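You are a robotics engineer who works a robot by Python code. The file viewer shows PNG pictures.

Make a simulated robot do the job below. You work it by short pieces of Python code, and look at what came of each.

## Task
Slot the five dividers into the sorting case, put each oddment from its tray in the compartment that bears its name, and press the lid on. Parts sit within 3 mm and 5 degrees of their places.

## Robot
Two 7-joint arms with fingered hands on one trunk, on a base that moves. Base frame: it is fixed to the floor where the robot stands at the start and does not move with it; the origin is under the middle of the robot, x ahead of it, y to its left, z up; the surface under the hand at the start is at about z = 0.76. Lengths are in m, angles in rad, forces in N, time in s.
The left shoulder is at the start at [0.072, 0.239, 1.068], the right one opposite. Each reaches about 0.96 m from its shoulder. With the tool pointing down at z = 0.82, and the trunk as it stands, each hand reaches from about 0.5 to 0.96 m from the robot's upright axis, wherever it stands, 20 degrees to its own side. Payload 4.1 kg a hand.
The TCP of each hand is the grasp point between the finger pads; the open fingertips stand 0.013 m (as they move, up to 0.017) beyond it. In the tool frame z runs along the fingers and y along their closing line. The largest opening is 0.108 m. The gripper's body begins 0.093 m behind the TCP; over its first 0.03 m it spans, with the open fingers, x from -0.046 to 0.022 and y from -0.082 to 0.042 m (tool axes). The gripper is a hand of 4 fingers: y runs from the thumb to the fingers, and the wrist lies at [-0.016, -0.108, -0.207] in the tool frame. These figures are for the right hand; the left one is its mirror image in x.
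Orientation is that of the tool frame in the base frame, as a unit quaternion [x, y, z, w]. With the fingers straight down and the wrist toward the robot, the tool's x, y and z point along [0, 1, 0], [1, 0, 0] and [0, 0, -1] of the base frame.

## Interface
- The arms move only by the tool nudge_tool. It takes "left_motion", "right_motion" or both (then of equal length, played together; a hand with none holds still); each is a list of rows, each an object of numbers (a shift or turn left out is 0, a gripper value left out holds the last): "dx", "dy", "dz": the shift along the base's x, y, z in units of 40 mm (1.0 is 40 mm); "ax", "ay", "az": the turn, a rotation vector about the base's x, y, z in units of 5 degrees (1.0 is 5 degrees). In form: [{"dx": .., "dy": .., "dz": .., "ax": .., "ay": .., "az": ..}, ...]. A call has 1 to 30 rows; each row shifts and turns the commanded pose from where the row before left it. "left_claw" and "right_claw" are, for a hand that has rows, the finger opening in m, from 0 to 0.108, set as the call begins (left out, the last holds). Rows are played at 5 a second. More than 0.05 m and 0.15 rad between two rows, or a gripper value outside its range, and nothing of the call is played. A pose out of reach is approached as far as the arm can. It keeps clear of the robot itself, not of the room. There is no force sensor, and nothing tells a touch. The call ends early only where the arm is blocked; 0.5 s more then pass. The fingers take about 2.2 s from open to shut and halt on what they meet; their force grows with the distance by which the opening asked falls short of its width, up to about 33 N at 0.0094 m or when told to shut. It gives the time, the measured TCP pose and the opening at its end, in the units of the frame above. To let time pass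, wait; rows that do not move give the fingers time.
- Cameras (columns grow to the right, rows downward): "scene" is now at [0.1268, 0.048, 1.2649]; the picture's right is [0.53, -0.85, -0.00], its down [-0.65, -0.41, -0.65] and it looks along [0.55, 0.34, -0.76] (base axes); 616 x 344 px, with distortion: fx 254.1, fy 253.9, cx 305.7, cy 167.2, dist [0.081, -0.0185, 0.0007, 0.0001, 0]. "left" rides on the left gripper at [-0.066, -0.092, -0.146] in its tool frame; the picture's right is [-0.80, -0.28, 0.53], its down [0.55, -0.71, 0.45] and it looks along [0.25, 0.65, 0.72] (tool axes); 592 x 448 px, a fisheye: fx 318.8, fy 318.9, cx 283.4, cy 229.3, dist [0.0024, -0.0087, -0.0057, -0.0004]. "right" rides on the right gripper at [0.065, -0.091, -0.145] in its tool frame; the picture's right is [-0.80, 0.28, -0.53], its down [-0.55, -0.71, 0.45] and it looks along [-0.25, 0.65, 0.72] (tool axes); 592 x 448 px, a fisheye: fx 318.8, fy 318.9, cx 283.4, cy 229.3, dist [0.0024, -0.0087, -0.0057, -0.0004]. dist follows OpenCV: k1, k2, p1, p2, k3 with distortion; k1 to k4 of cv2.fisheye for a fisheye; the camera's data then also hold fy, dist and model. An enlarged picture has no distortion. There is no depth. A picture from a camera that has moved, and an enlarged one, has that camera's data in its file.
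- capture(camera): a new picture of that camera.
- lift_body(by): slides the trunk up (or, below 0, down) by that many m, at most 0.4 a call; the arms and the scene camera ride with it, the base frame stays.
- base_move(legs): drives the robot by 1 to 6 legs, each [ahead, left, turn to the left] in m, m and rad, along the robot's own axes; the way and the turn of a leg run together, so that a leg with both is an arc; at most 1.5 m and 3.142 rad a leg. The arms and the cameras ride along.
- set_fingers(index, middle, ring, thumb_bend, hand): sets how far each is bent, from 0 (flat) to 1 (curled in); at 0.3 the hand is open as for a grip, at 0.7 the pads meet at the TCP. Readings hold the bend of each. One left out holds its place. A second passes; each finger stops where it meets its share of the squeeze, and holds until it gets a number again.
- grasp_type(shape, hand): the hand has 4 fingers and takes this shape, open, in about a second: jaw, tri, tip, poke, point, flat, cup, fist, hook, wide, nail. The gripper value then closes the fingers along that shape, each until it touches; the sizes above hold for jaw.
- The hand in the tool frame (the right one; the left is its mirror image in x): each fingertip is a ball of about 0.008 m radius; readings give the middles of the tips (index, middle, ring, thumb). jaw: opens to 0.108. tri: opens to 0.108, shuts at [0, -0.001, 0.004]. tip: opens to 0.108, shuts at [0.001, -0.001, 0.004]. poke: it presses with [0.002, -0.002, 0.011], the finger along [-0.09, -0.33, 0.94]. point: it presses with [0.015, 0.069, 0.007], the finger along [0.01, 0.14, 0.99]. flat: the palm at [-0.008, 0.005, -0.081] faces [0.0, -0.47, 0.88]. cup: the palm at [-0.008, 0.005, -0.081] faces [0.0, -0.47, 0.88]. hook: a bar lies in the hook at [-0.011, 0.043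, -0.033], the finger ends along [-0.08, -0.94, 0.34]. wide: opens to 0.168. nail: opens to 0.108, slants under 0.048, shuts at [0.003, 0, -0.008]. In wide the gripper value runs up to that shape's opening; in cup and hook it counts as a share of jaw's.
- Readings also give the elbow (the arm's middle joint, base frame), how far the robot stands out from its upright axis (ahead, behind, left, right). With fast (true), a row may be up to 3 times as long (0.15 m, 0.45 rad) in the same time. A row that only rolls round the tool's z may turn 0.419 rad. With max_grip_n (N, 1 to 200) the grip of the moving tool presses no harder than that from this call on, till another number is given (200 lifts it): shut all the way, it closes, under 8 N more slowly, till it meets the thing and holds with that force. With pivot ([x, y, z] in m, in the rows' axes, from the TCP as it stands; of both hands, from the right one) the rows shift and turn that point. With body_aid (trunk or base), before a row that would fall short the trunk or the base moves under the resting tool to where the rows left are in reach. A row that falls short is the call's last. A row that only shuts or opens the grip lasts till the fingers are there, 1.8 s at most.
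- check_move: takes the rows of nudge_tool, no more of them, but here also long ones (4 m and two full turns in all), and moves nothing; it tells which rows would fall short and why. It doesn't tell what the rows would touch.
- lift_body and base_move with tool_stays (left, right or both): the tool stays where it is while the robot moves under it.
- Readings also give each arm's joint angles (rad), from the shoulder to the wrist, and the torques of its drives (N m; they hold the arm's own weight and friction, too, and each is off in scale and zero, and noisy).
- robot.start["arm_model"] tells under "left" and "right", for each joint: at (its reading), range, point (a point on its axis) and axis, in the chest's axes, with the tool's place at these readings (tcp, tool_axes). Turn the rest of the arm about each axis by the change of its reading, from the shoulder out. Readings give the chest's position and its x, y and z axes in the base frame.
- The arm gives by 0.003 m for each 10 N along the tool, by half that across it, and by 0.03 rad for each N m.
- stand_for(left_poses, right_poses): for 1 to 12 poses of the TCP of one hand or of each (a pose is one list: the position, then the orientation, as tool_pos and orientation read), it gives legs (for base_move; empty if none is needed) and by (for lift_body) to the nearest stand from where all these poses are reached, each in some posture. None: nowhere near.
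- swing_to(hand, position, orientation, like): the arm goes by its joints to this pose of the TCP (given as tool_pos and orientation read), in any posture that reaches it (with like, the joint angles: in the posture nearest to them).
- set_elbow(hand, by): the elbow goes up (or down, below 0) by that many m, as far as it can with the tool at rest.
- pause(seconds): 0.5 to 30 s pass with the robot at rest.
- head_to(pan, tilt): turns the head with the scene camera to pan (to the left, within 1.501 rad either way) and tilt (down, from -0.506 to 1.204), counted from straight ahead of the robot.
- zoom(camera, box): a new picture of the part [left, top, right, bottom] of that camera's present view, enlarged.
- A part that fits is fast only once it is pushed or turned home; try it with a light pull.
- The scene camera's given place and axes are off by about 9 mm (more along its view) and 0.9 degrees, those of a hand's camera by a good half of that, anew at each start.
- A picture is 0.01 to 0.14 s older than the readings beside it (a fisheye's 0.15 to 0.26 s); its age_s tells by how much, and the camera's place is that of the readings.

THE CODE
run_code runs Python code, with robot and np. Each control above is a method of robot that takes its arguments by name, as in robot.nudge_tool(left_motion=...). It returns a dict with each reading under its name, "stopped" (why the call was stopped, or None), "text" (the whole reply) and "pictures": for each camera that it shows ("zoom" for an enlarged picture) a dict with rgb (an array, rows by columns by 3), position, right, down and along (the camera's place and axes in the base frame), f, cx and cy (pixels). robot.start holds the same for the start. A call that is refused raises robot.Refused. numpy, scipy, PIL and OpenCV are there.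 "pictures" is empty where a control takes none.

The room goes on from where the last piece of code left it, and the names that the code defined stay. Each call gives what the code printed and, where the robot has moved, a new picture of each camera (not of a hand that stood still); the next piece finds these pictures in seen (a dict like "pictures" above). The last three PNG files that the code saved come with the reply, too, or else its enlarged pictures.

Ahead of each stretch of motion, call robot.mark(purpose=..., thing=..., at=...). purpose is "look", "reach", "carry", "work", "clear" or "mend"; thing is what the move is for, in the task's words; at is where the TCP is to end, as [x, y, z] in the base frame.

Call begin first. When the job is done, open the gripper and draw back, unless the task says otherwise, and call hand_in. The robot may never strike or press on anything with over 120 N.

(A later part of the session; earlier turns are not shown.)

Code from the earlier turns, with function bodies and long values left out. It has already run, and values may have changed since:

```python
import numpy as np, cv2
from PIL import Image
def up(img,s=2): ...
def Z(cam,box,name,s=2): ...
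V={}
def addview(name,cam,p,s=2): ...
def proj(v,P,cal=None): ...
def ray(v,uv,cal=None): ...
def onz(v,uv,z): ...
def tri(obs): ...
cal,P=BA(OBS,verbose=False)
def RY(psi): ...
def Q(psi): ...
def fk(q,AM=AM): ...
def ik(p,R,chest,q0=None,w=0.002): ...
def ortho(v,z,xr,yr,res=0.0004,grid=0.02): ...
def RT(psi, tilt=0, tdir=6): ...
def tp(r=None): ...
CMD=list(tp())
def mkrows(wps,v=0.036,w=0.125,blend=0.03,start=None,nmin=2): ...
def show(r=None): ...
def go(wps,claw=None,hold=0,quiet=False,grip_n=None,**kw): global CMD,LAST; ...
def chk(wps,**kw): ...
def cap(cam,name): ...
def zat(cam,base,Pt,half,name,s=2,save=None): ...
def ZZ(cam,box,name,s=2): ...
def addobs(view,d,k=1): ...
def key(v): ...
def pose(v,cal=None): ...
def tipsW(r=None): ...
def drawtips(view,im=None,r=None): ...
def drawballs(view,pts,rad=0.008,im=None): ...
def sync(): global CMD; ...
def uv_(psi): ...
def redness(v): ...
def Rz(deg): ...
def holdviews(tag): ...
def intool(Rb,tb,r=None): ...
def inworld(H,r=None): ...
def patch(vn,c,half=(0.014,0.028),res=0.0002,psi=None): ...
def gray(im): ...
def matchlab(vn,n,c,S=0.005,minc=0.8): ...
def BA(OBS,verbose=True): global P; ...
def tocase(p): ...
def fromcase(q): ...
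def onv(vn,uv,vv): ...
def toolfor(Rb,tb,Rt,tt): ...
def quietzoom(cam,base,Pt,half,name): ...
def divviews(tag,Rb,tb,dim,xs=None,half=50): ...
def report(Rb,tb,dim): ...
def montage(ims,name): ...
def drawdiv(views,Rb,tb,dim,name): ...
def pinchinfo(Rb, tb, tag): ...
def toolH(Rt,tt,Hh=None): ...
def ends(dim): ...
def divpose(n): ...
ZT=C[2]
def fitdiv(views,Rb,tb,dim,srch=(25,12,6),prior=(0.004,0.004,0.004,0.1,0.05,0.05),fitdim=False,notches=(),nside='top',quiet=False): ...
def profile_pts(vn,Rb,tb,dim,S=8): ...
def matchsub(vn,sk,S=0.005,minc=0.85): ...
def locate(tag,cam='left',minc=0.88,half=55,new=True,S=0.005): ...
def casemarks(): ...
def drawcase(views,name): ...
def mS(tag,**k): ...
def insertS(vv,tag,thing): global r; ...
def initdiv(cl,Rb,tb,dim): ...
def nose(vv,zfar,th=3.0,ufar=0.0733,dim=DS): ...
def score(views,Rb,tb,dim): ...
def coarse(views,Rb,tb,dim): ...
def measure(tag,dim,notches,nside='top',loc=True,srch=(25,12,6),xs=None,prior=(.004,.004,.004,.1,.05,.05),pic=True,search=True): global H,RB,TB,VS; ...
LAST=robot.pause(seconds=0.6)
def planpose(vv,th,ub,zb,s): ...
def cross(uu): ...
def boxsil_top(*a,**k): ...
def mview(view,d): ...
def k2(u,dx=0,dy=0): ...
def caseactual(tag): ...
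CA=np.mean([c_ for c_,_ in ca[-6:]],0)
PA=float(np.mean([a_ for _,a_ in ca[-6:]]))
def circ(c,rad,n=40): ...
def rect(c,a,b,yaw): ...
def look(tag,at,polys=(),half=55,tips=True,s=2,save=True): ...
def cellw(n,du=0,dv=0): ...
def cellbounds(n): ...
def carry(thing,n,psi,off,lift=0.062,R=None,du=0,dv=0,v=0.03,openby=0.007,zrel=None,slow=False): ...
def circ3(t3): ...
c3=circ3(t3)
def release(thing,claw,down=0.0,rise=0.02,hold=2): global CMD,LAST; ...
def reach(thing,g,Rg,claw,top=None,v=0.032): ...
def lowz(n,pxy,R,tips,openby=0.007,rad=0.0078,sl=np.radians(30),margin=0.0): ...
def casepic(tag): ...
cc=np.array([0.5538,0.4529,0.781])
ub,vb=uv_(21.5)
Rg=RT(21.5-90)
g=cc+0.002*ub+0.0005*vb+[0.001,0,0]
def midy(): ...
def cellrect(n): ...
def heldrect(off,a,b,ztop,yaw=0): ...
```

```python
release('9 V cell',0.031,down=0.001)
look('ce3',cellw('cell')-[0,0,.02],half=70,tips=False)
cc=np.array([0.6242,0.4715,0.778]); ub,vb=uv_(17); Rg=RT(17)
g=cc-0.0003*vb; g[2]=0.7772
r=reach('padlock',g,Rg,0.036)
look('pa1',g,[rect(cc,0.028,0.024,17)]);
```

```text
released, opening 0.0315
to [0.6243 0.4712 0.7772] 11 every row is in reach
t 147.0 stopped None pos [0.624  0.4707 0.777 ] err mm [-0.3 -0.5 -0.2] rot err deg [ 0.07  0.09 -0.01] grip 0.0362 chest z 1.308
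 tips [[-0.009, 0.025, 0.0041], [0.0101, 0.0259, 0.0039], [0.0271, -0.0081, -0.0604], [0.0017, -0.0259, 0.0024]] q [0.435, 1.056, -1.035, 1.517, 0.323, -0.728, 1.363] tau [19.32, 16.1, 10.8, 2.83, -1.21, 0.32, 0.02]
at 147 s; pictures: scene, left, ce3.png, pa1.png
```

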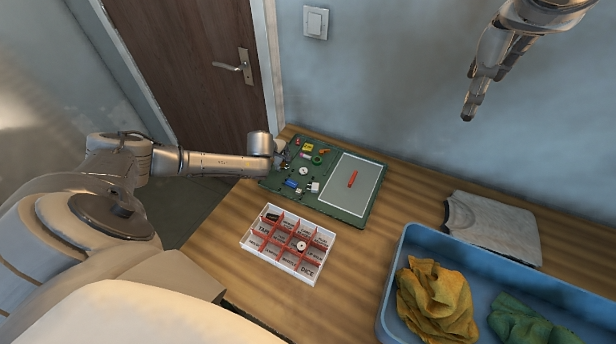

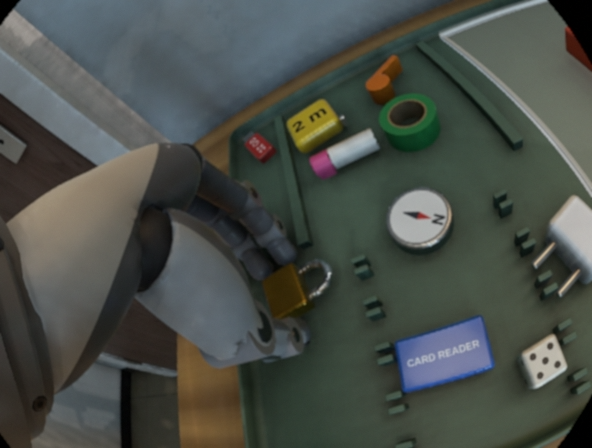

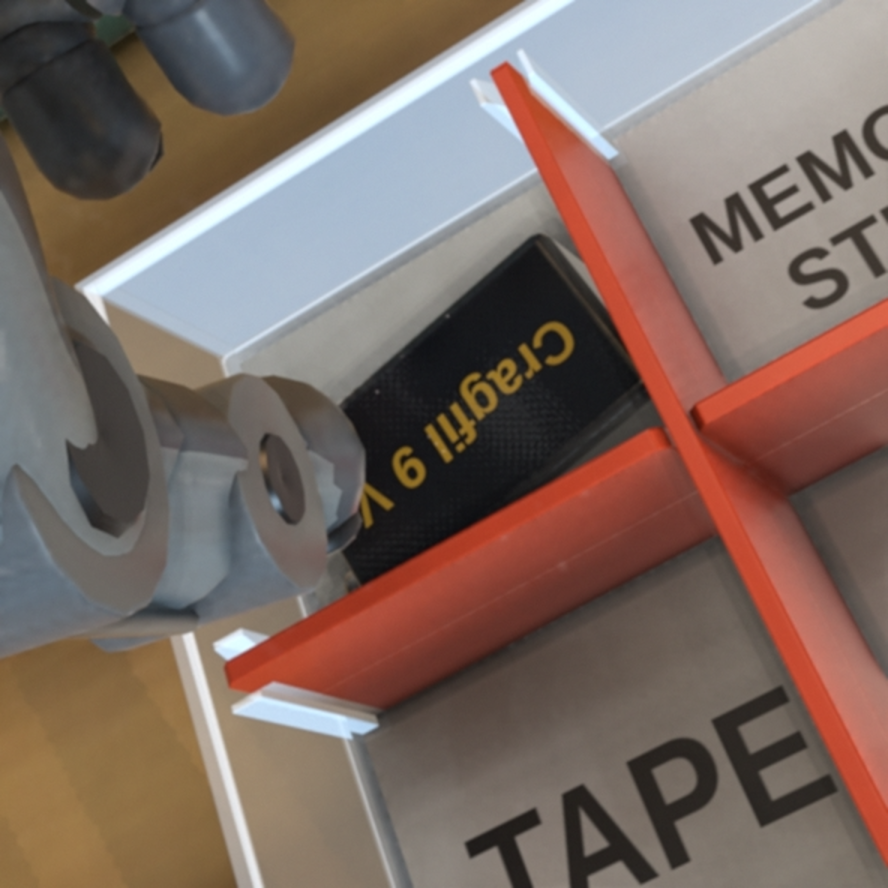

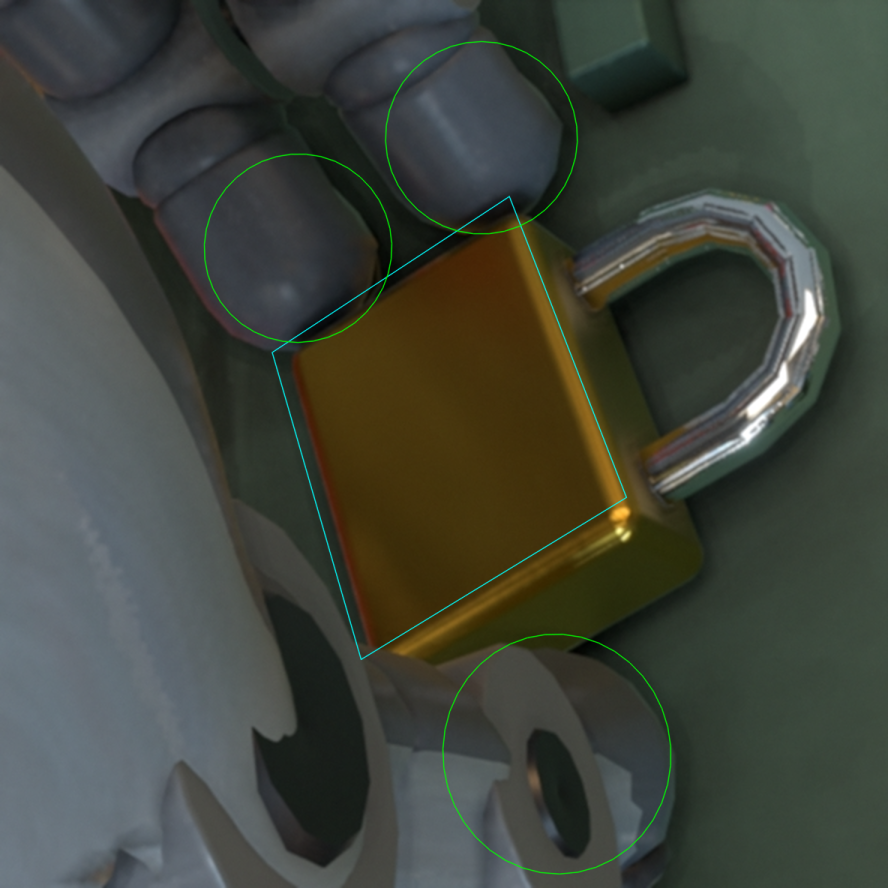

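```python
for n,q_ in {'mem':[0.772,0.496,0.772],'tm':[0.76,0.438,0.778],'lip':[0.713,0.419,0.775],'whi':[0.773,0.37,0.778],'tape':P['tape'],'comp':P['compass'],'card':[0.57,0.39,0.776],'dice':P['dice']}.items(): quietzoom('left','pa1',np.array(q_),45,'pa1'+n)
r=go([],claw=0.0,hold=4,grip_n=12)
if 0.020<LAST['left_grip_width']<0.031:
    off=(-0.0095,midy())
    r=carry('padlock','pad',PA,off,lift=0.06,du=-0.0005)
    if r: look('pa2',cellw('pad'),[cellrect('pad'),heldrect((0,off[1]),0.024,0.028,0.0)],half=75);
```

```text
t 148.9 stopped None pos [0.624  0.4706 0.7772] err mm [-0.3 -0.6  0. ] rot err deg [0.   0.   0.09] grip 0.026 chest z 1.308
 tips [[-0.0092, 0.0209, 0.0042], [0.0094, 0.0222, 0.0047], [0.0264, -0.0053, -0.0709], [0.0011, -0.0205, 0.0029]] q [0.433, 1.056, -1.035, 1.518, 0.319, -0.728, 1.365] tau [20.69, 16.57, 10.73, 2.49, -1.11, 0.37, 0.12]
to [0.3205 0.3631 0.8116] 16 every row is in reach
t 152.6 stopped None pos [0.3209 0.3629 0.8145] err mm [ 0.4 -0.2  2.9] rot err deg [0.07 0.25 0.53] grip 0.026 chest z 1.306
 tips [[-0.0092, 0.0209, 0.0042], [0.0094, 0.0222, 0.0047], [0.0268, -0.0048, -0.0714], [0.0011, -0.0205, 0.0029]] q [-0.206, 1.318, -1.018, 2.272, -0.38, -0.935, 1.709] tau [4.31, 14.95, 4.28, 6.19, -1.02, 0.4, 0.04]
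at 153 s; pictures: scene, left, pa2.png
```

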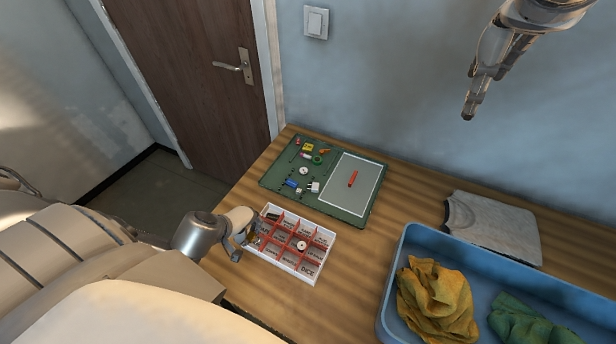

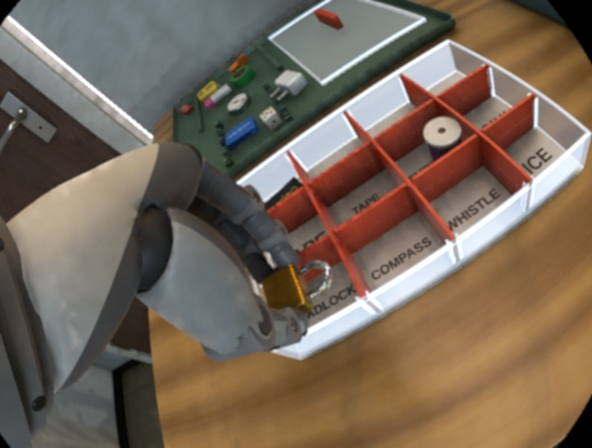

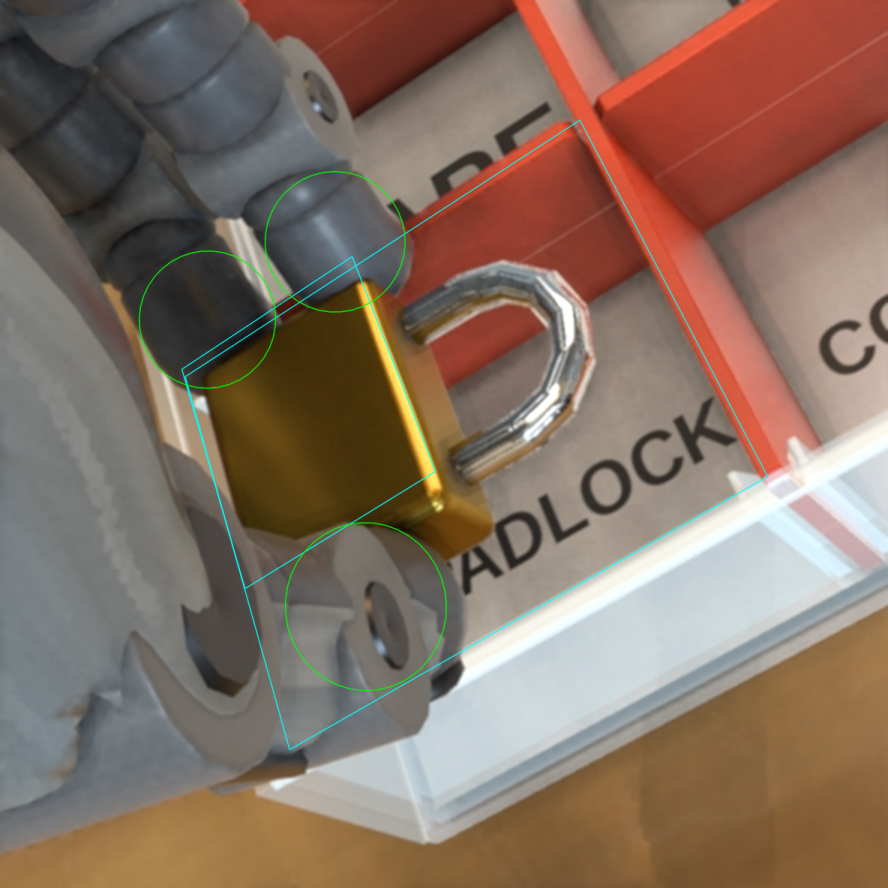

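```python
import inspect
release('padlock',0.035,down=0)
look('pad_done',cellw('pad')-np.array([0,0,.02]),half=70,tips=False)
show()
```

```text
released, opening 0.0359
t 155.0 stopped None pos [0.3209 0.3617 0.8327] err mm [ 0.4 -1.4  1.1] rot err deg [0.07 0.25 0.53] grip 0.0359 chest z 1.3059
 tips [[-0.0098, 0.0246, 0.0053], [0.0091, 0.0255, 0.004], [0.0265, -0.0085, -0.0603], [0.0014, -0.0259, 0.0029]] q [-0.209, 1.353, -1.004, 2.328, -0.358, -0.96, 1.703] tau [4.01, 14.91, 5.58, 5.5, -1.5, 0.13, -0.02]
at 155 s; pictures: scene, left, pad_done.png
```

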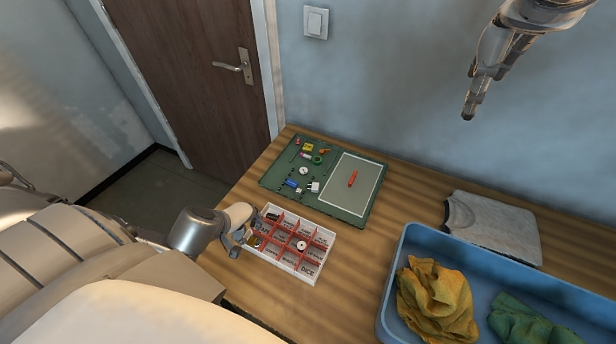

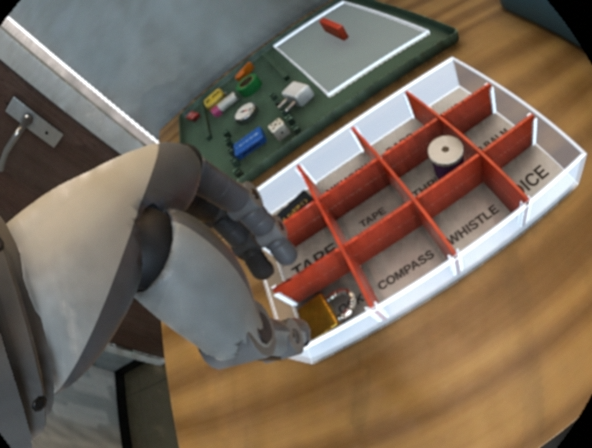

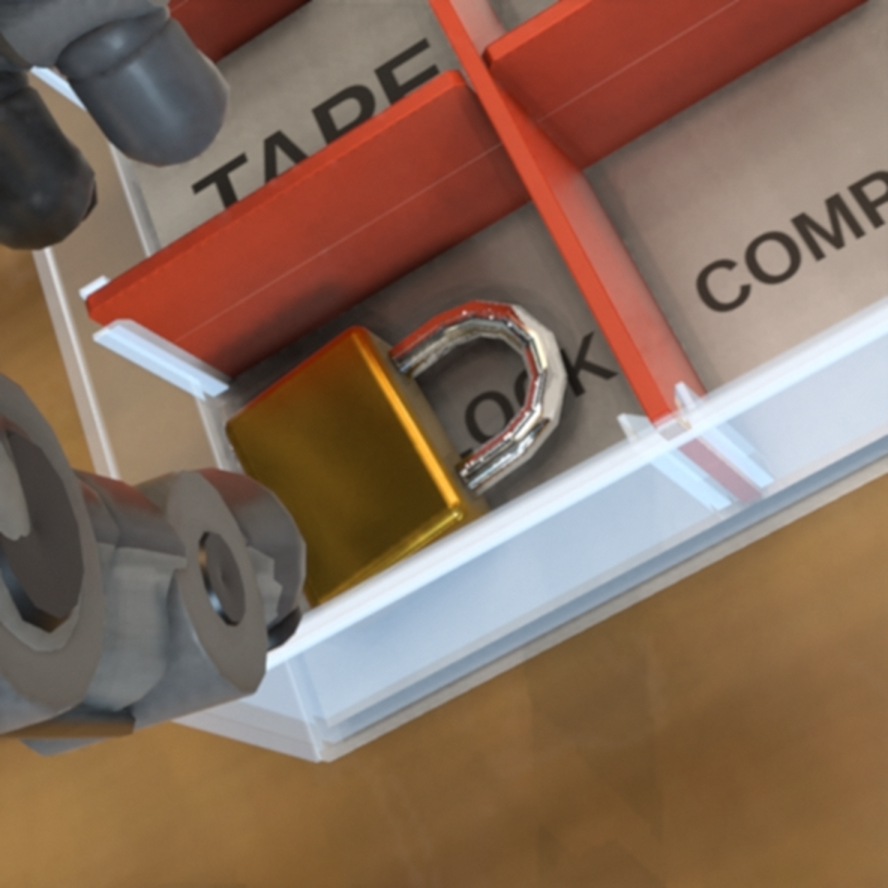

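```python
import inspect
montage([V[k]['rgb'] for k in ['pa1card','pa1dice','pa1comp','pa1tape']],'m1.png')
montage([V[k]['rgb'] for k in ['pa1lip','pa1tm','pa1whi','pa1mem']],'m2.png')
```

```text
at 155 s; pictures: m1.png, m2.png
```

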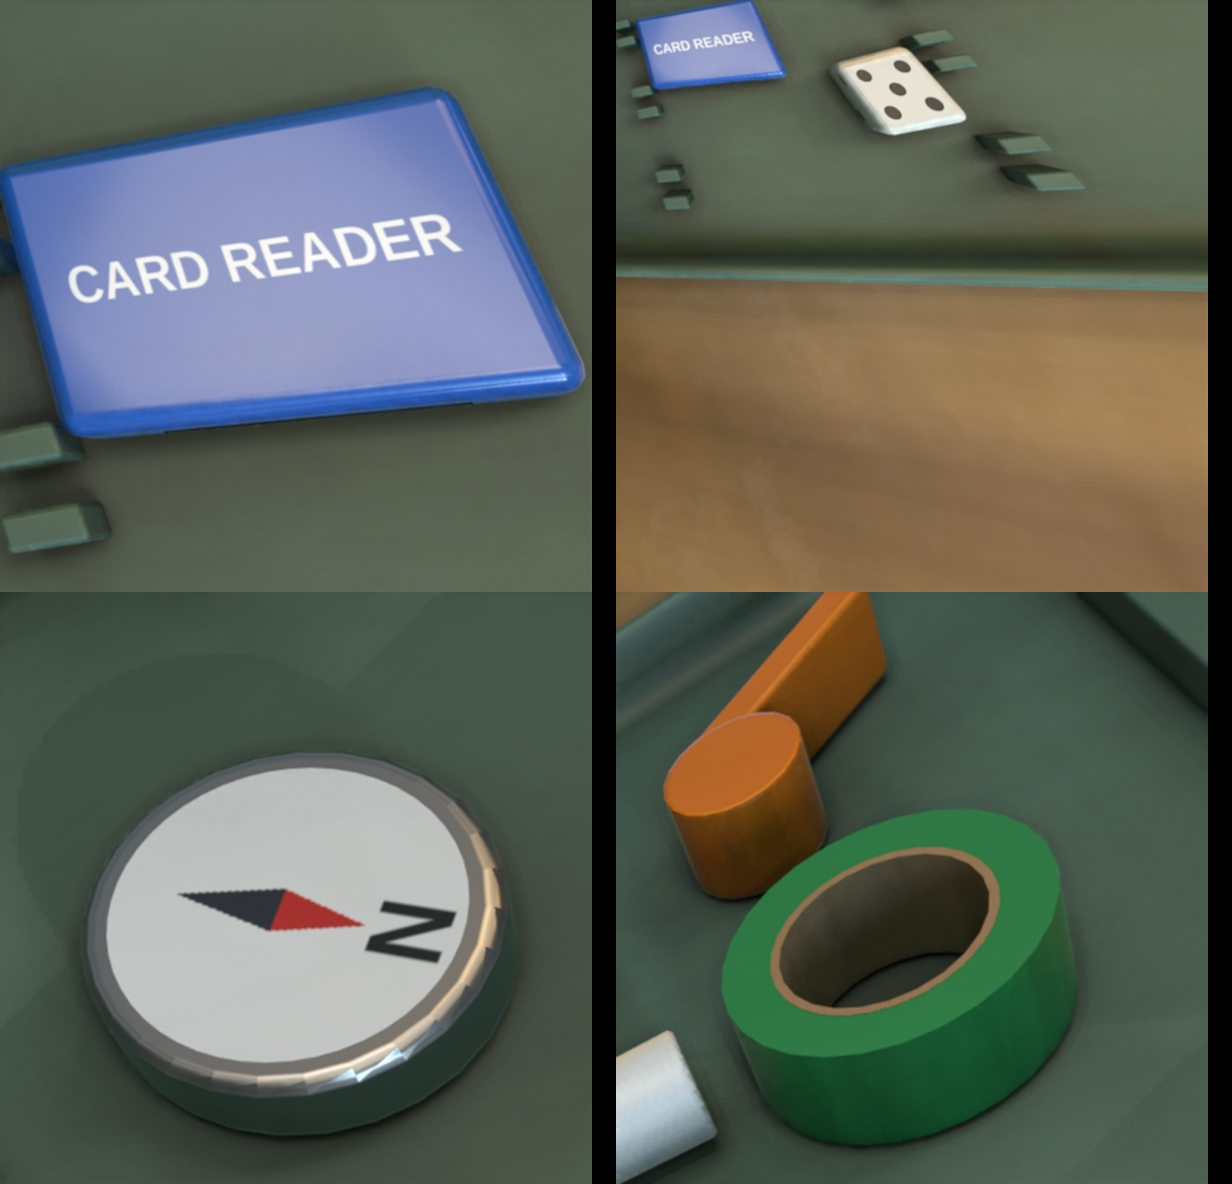

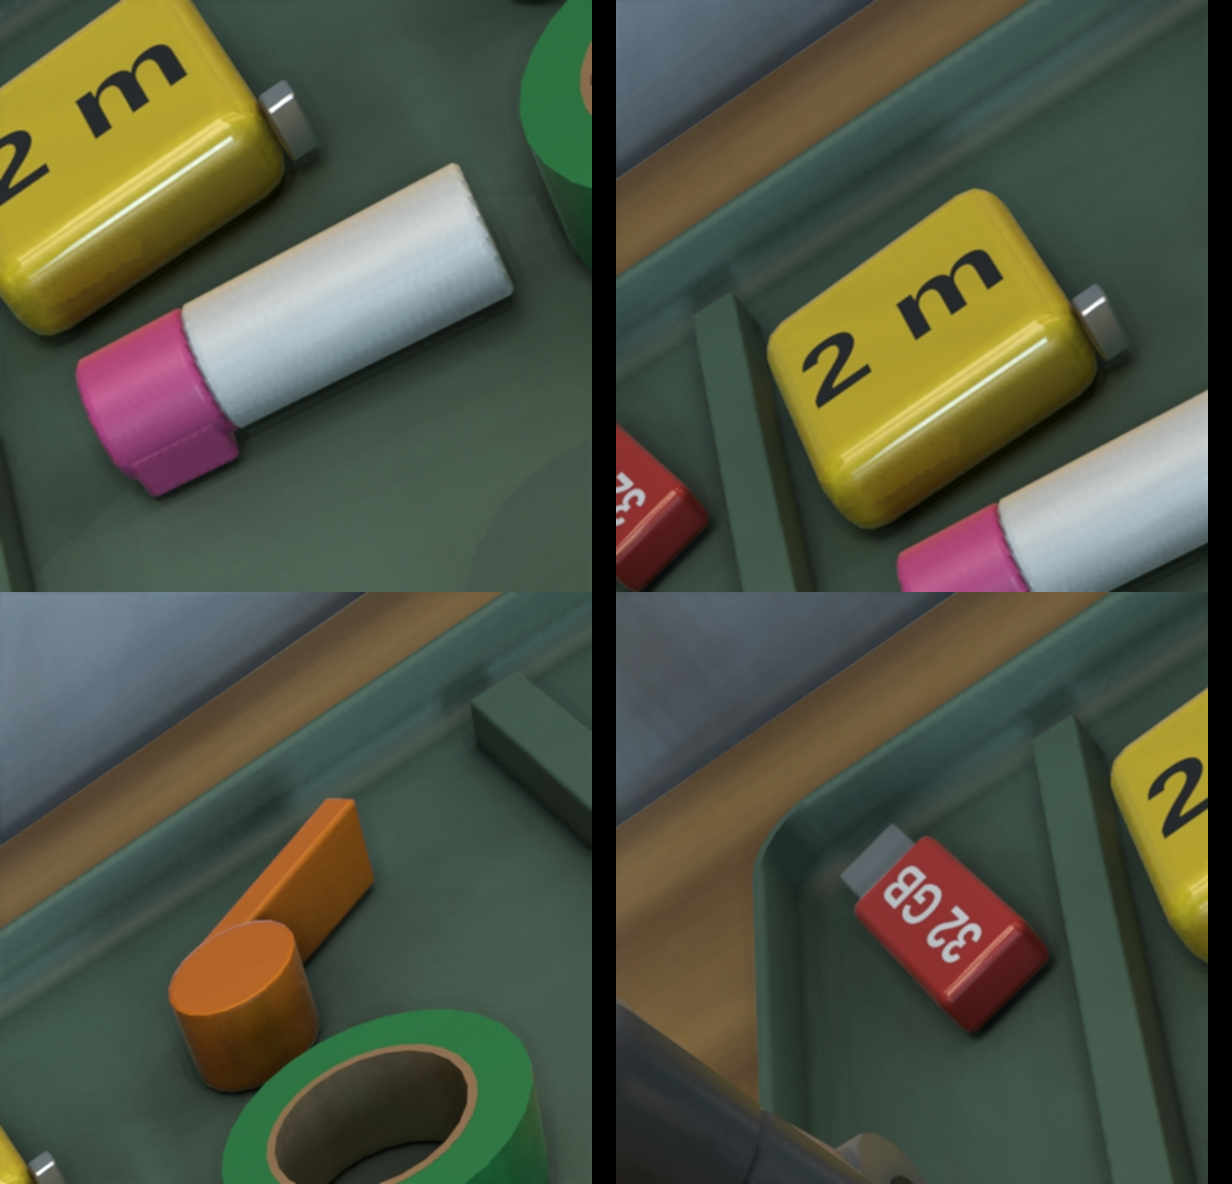

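```python
g=np.array([0.5710,0.3901,0.7772]); Rg=RT(1.3)
r=reach('card reader',g,Rg,0.038)
look('cr1',[0.5704,0.3901,0.772],[rect([0.5704,0.3901,0.776],0.025,0.043,1.3)],half=60)
```

```text
to [0.571  0.3901 0.7772] 12 every row is in reach
t 157.7 stopped None pos [0.5703 0.3884 0.7784] err mm [-0.7 -1.7  1.2] rot err deg [0.24 0.25 0.16] grip 0.0386 chest z 1.3073
 tips [[-0.0099, 0.0259, 0.0043], [0.0091, 0.027, 0.0041], [0.0265, -0.0085, -0.0603], [0.0023, -0.0268, 0.0025]] q [0.372, 1.093, -1.089, 1.744, 0.201, -0.714, 1.309] tau [18.06, 15.38, 10.92, 4.09, -1.39, 0.33, 0.05]
at 158 s; pictures: scene, left, cr1.png
```

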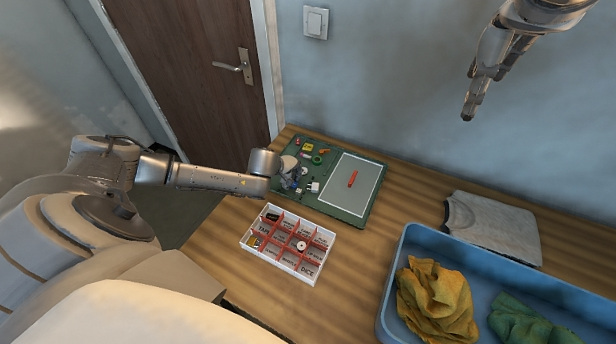

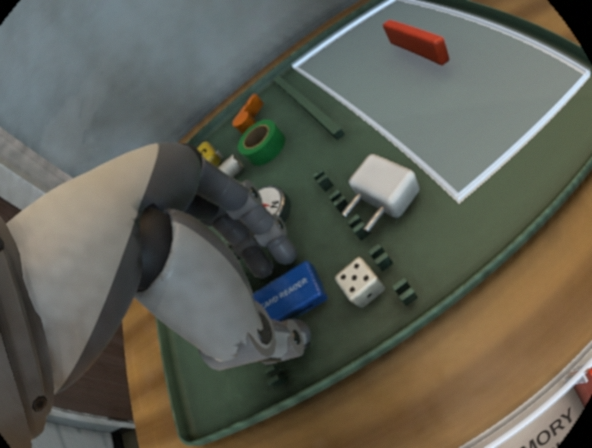

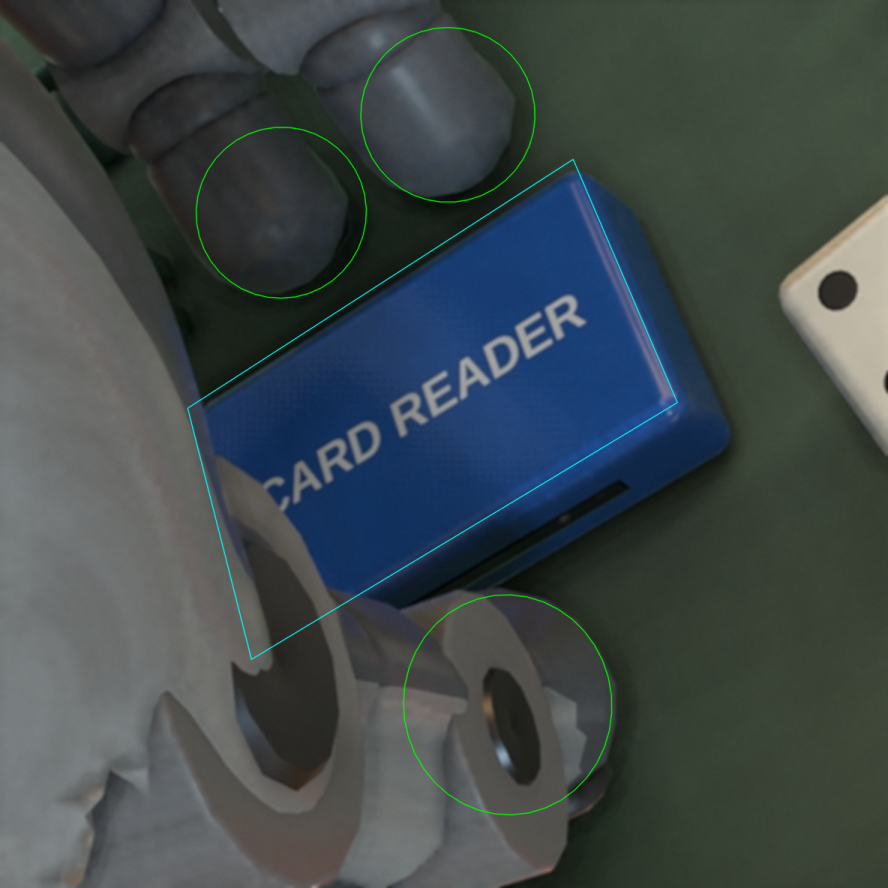

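```python
robot.mark(purpose='reach',thing='card reader',at=[0.571,0.3908,0.7752])
go([(np.array([0.5710,0.3908,0.7752]),RT(1.3,2,1.3))],nmin=1,quiet=True)
show()
go([],claw=0.0,hold=3,grip_n=12)
look('cr2',[0.5704,0.3901,0.772],[rect([0.5704,0.3901,0.776],0.025,0.043,1.3)],half=60)
for k,p_ in (('dice',P['dice']),('plug',[0.5999,0.3103,0.778]),('handle',[0.6998,0.2068,0.79])):
    quietzoom('left','cr2',np.array(p_),55,'cr2'+k)
montage([V['cr2dice']['rgb'],V['cr2plug']['rgb']],'m1.png')
```

```text
t 158.4 stopped None pos [0.5693 0.3892 0.7784] err mm [-1.7 -1.6  3.2] rot err deg [-0.03  0.22  0.32] grip 0.0386 chest z 1.3079
 tips [[-0.0099, 0.0259, 0.0043], [0.0091, 0.027, 0.0041], [0.0265, -0.0085, -0.0603], [0.0017, -0.0256, 0.0017]] q [0.337, 1.086, -1.059, 1.735, 0.14, -0.691, 1.333] tau [15.44, 14.43, 9.24, 3.47, -0.97, 0.28, -0.03]
t 160.1 stopped None pos [0.5691 0.3893 0.7788] err mm [-1.9 -1.5  3.6] rot err deg [-0.19  0.38  0.32] grip 0.0198 chest z 1.3078
 tips [[-0.0107, 0.0161, 0.004], [0.0087, 0.0179, 0.0041], [0.0266, -0.0075, -0.0648], [0.0013, -0.0212, 0.003]] q [0.339, 1.087, -1.059, 1.737, 0.143, -0.691, 1.333] tau [15.3, 14.55, 8.17, 3.27, -1.0, 0.35, 0.02]
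at 160 s; pictures: scene, left, cr2.png, m1.png
```

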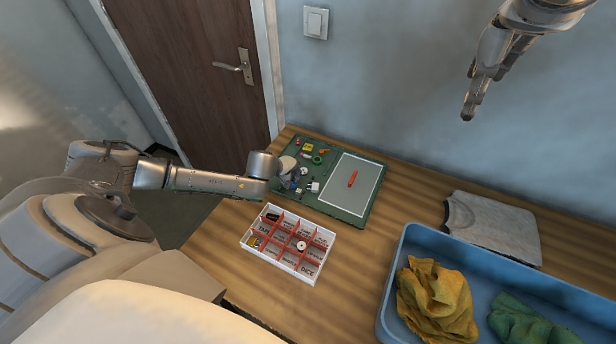

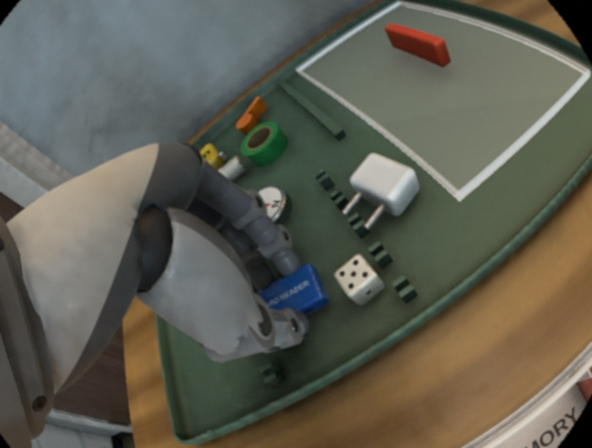

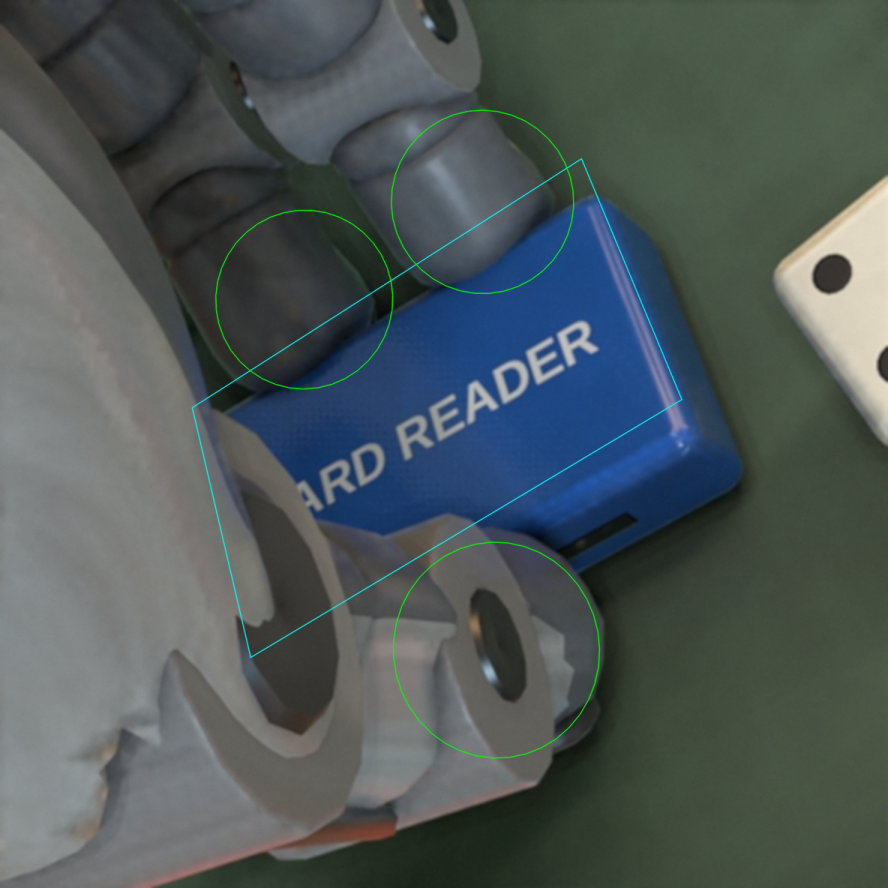

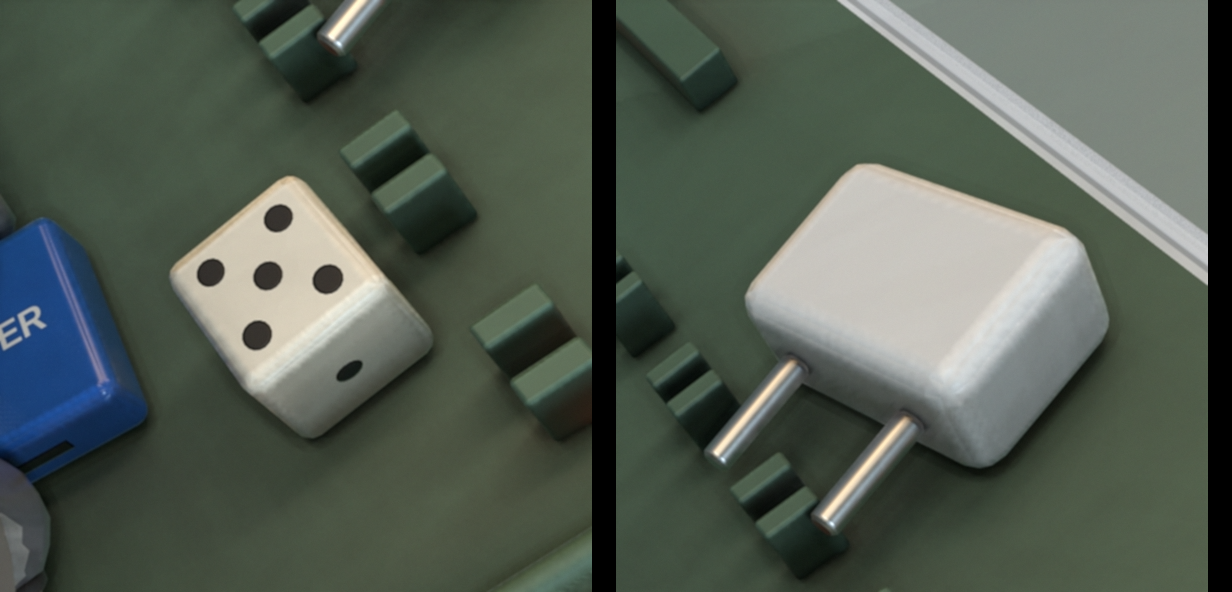

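```python
robot.mark(purpose='carry',thing='card reader',at=[float(x) for x in cellw('card')+[0,0,0.012]])
go([(np.array([0.5700,0.3900,0.795]),None)],v=0.008)
look('cr3',tp()[0]-[0,0,.005],[heldrect((0,midy()),0.043,0.025,0.0028)],half=60)
```

```text
t 161.6 stopped None pos [0.5697 0.3887 0.7979] err mm [-0.3 -1.3  2.9] rot err deg [-0.03  0.05  0.32] grip 0.0041 chest z 1.308
 tips [[-0.0092, 0.0091, 0.0048], [0.0105, 0.0102, 0.0046], [0.0275, -0.0069, -0.0601], [-0.0011, -0.0112, 0.0036]] q [0.36, 1.127, -1.072, 1.789, 0.161, -0.714, 1.347] tau [18.44, 15.75, 9.71, 4.36, -1.17, 0.49, 0.09]
at 162 s; pictures: scene, left, cr3.png
```

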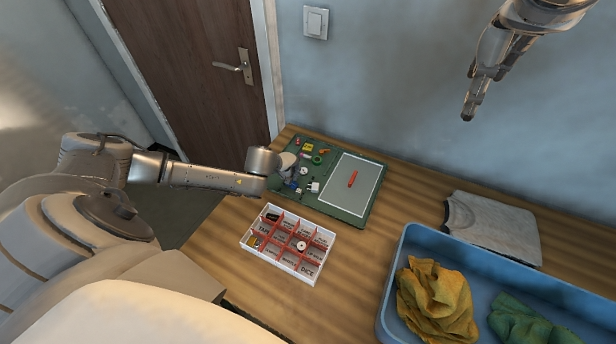

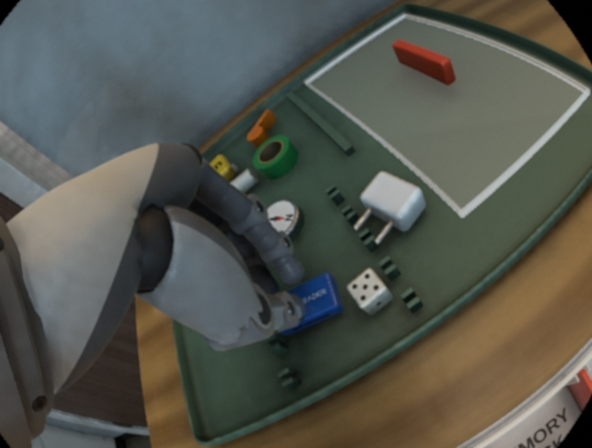

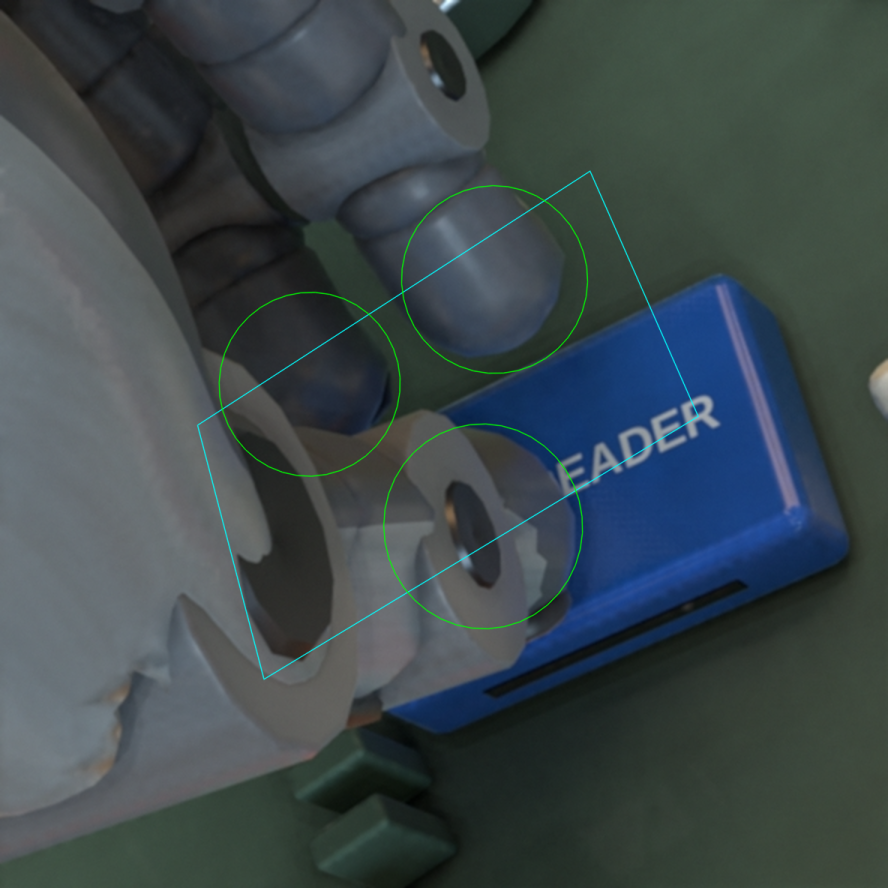

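```python
robot.mark(purpose='mend',thing='card reader',at=[float(x) for x in CMD[0]])
LAST=robot.grasp_type(shape='nail',hand='left'); print(LAST['text']); show()
vn=look('cr4',[0.5690,0.3890,0.772],[rect([0.5704,0.3901,0.776],0.025,0.043,1.3)],half=60)
Image.fromarray(up(V[vn]['rgb'])).save('cr4full.png')
```

```text
t: 162.5
left_tool_pos: [0.5697, 0.3885, 0.7978]
left_orientation: [0.697, 0.717, 0.011, 0.013]
left_grip_width: 0.1018
left_shape: nail
left_bend: [0.31, 0.92, 0.95, 0.3]
left_fingertips: [[-0.0012, 0.0599, 0.0043], [0.0099, -0.0051, -0.0496], [0.0275, -0.0069, -0.0601], [0.0061, -0.0584, 0.0034]]
left_joint angles: [0.36, 1.126, -1.072, 1.789, 0.161, -0.714, 1.347]
left_joint torques: [17.05, 15.69, 9.91, 3.21, -1.25, 0.43, 0.04]
left_elbow: [0.1916, 0.5644, 1.1406]
right_tool_pos: [0.5622, 0.0153, 1.2892]
right_orientation: [0.707, 0.707, -0.001, 0.0]
right_grip_width: 0.1077
right_shape: jaw
right_bend: [0.3, 0.3, 0.3, 0.3]
right_fingertips: [[0.0084, 0.0606, 0.0039], [-0.0102, 0.0621, 0.004], [-0.0277, 0.0618, -0.0001], [-0.0071, -0.0604, 0.0025]]
right_joint angles: [1.806, 0.735, -1.126, 1.758, -1.836, 1.653, -1.761]
right_joint torques: [19.69, 6.73, 12.08, -2.81, 0.01, -0.41, 0.31]
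right_elbow: [0.4378, -0.334, 1.4632]
trunk travel left (down, up): [-0.815, 0.125]
robot x, y, heading: [-0.0035, 0.001, -0.002]
stands out: [0.644, 0.289, 0.644, 0.393]
chest position: [0.0047, 0.002, 1.308]
chest axes: [[1.0, 0.0, -0.0038], [0.0, 1.0, -0.0015], [0.0038, 0.0015, 1.0]]
head pan, tilt: [0.562, 0.864]
t 162.5 stopped None pos [0.5697 0.3885 0.7978] err mm [-0.3 -1.5  2.8] rot err deg [-0.19  0.05  0.32] grip 0.1018 chest z 1.308
 tips [[-0.0012, 0.0599, 0.0043], [0.0099, -0.0051, -0.0496], [0.0275, -0.0069, -0.0601], [0.0061, -0.0584, 0.0034]] q [0.36, 1.126, -1.072, 1.789, 0.161, -0.714, 1.347] tau [17.05, 15.69, 9.91, 3.21, -1.25, 0.43, 0.04]
at 163 s; pictures: scene, left, cr4.png, cr4full.png
```

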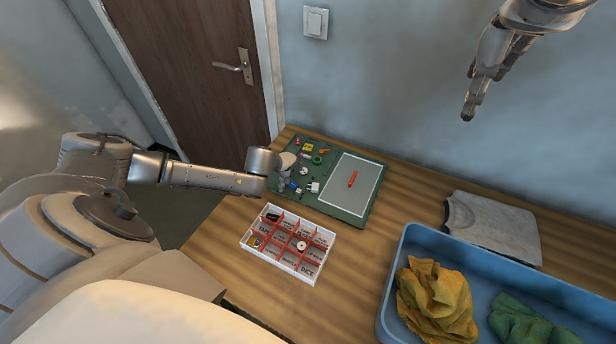

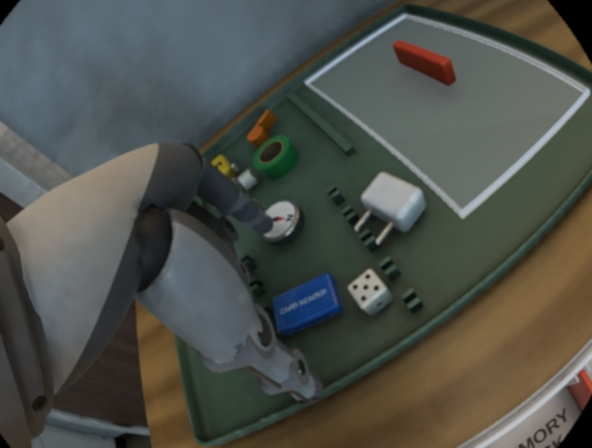

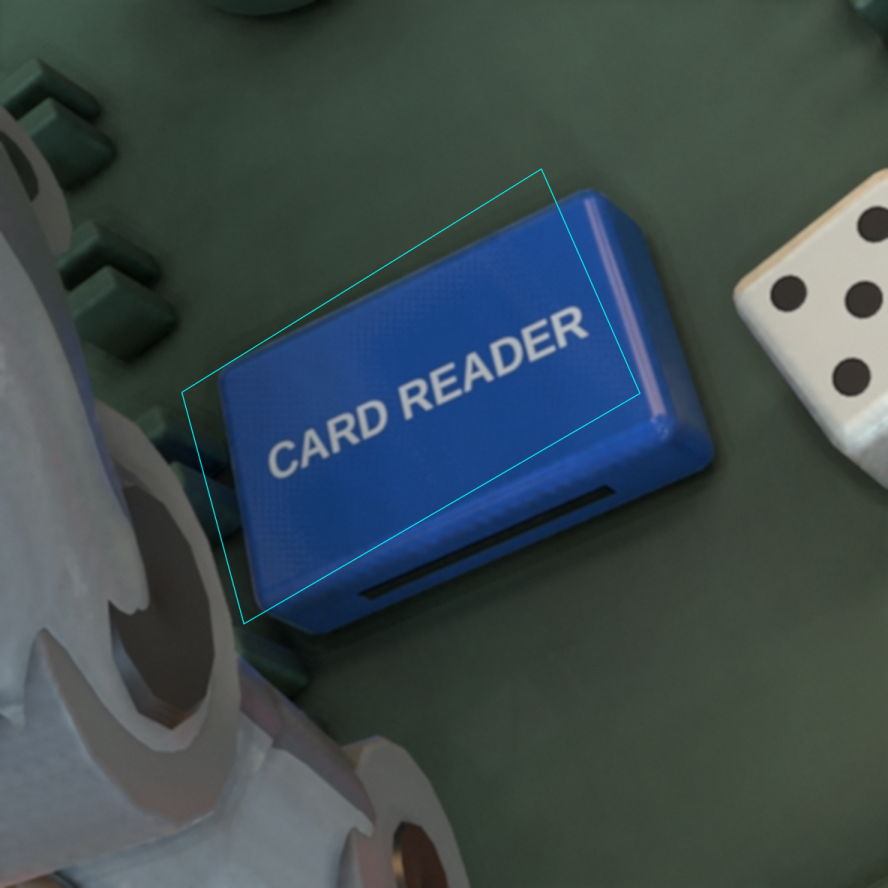

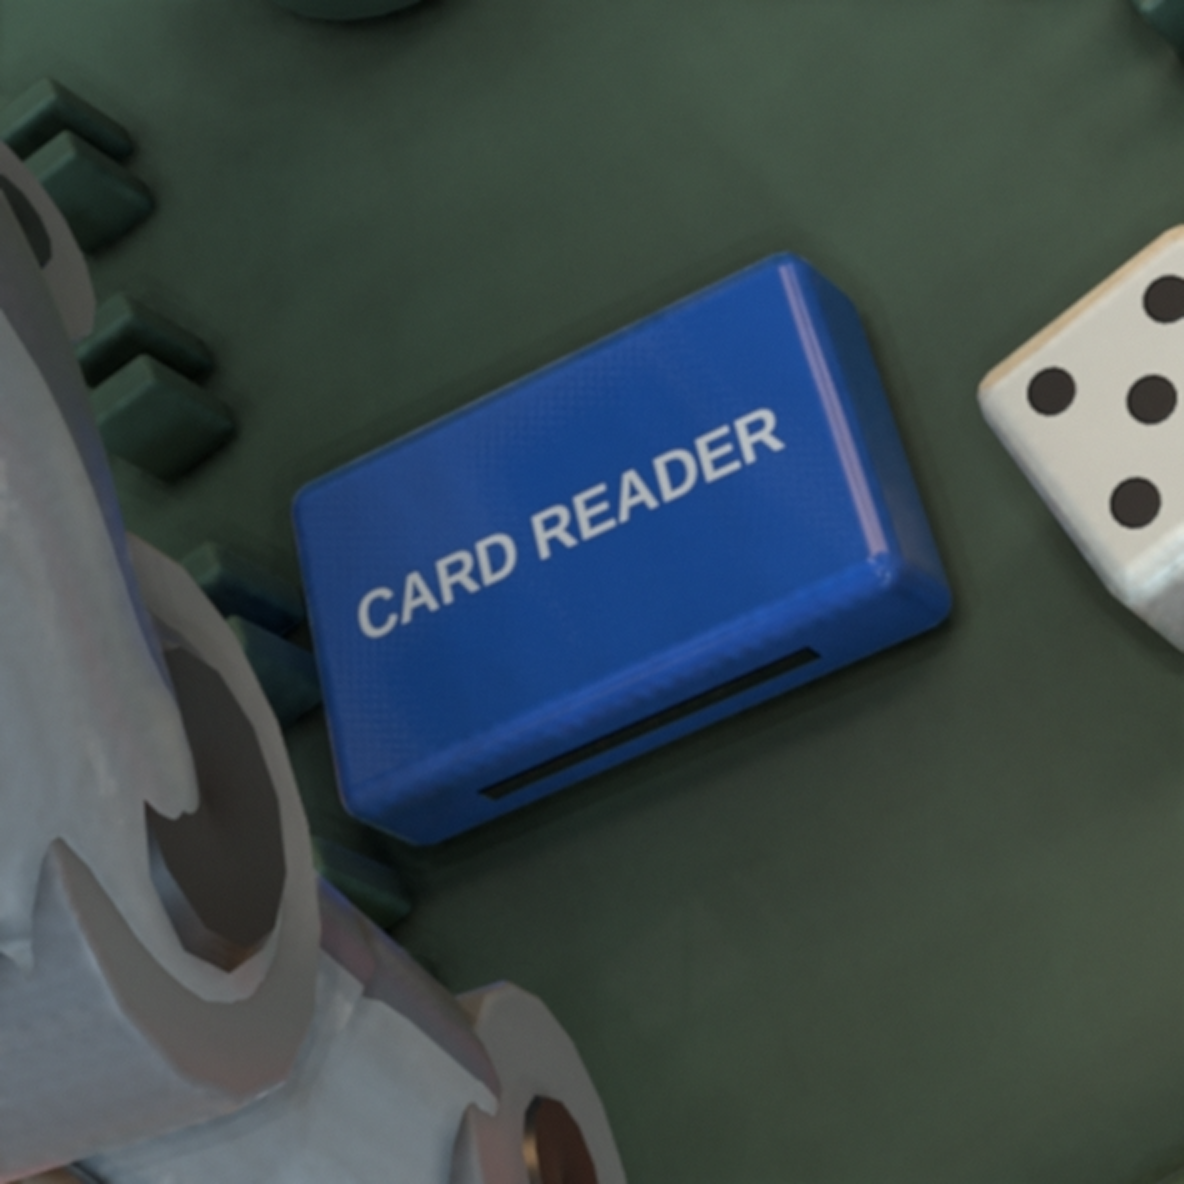

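```python
for z in (0.774,0.775,0.776):
    pts=np.array([onz('cr4z',uv,z) for uv in [(290,490),(792,244),(893,572),(346,815)]]).reshape(4,3)
    print(z,pts.round(4).tolist(),pts.mean(0).round(4), np.linalg.norm(pts[0]-pts[1]),np.linalg.norm(pts[1]-pts[2]), np.degrees(np.arctan2(*(pts[0]-pts[1]+pts[3]-pts[2])[[1,0]]))-90)
print([np.array(onz('cr4z',uv,0.7650)).round(4) for uv in [(420,852),(958,618),(858,298)]])
```

```text
0.774 [[0.5841, 0.4084, 0.774], [0.5803, 0.3652, 0.774], [0.5551, 0.3676, 0.774], [0.5588, 0.4105, 0.774]] [0.5696 0.3879 0.774 ] 0.04328059641790216 0.025317629681750248 -4.875169893341237
0.775 [[0.5834, 0.4078, 0.775], [0.5797, 0.365, 0.775], [0.5546, 0.3674, 0.775], [0.5582, 0.4099, 0.775]] [0.569  0.3875 0.775 ] 0.04302099059890761 0.025165769390245157 -4.87516989334118
0.776 [[0.5827, 0.4073, 0.776], [0.579, 0.3647, 0.776], [0.5541, 0.3671, 0.776], [0.5577, 0.4094, 0.776]] [0.5684 0.3871 0.776 ] 0.04276138477991305 0.02501390909874017 -4.875169893341123
[array([0.5582, 0.4103, 0.765 ]), array([0.5546, 0.3672, 0.765 ]), array([0.5795, 0.3647, 0.765 ])]
at 163 s; pictures: none, as the robot has not moved
```

```python
robot.mark(purpose='reach',thing='card reader',at=[0.5690,0.3872,0.772])
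go([(np.array([0.5690,0.3865,0.790]),RT(-4.9))],claw=0.036,nmin=6,grip_n=12)
look('cr5',[0.5690,0.3890,0.776],[rect([0.5685,0.3872,0.776],0.025,0.043,-4.9)],half=70)
print(tipsW())
```

```text
t 164.3 stopped None pos [0.5684 0.3852 0.7913] err mm [-0.6 -1.3  1.3] rot err deg [-0.16  0.01  0.28] grip 0.045 chest z 1.3081
 tips [[-0.001, 0.0256, -0.0086], [0.0105, -0.0044, -0.0507], [0.0275, -0.0069, -0.0601], [0.0022, -0.0338, -0.0063]] q [0.407, 1.147, -1.131, 1.772, 0.237, -0.63, 1.243] tau [18.89, 16.35, 10.07, 3.51, -0.95, 0.52, -0.04]
[[0.5938 0.3822 0.7999]
 [0.5649 0.3962 0.842 ]
 [0.5637 0.4133 0.8513]
 [0.5349 0.3901 0.7976]]
at 164 s; pictures: scene, left, cr5.png
```

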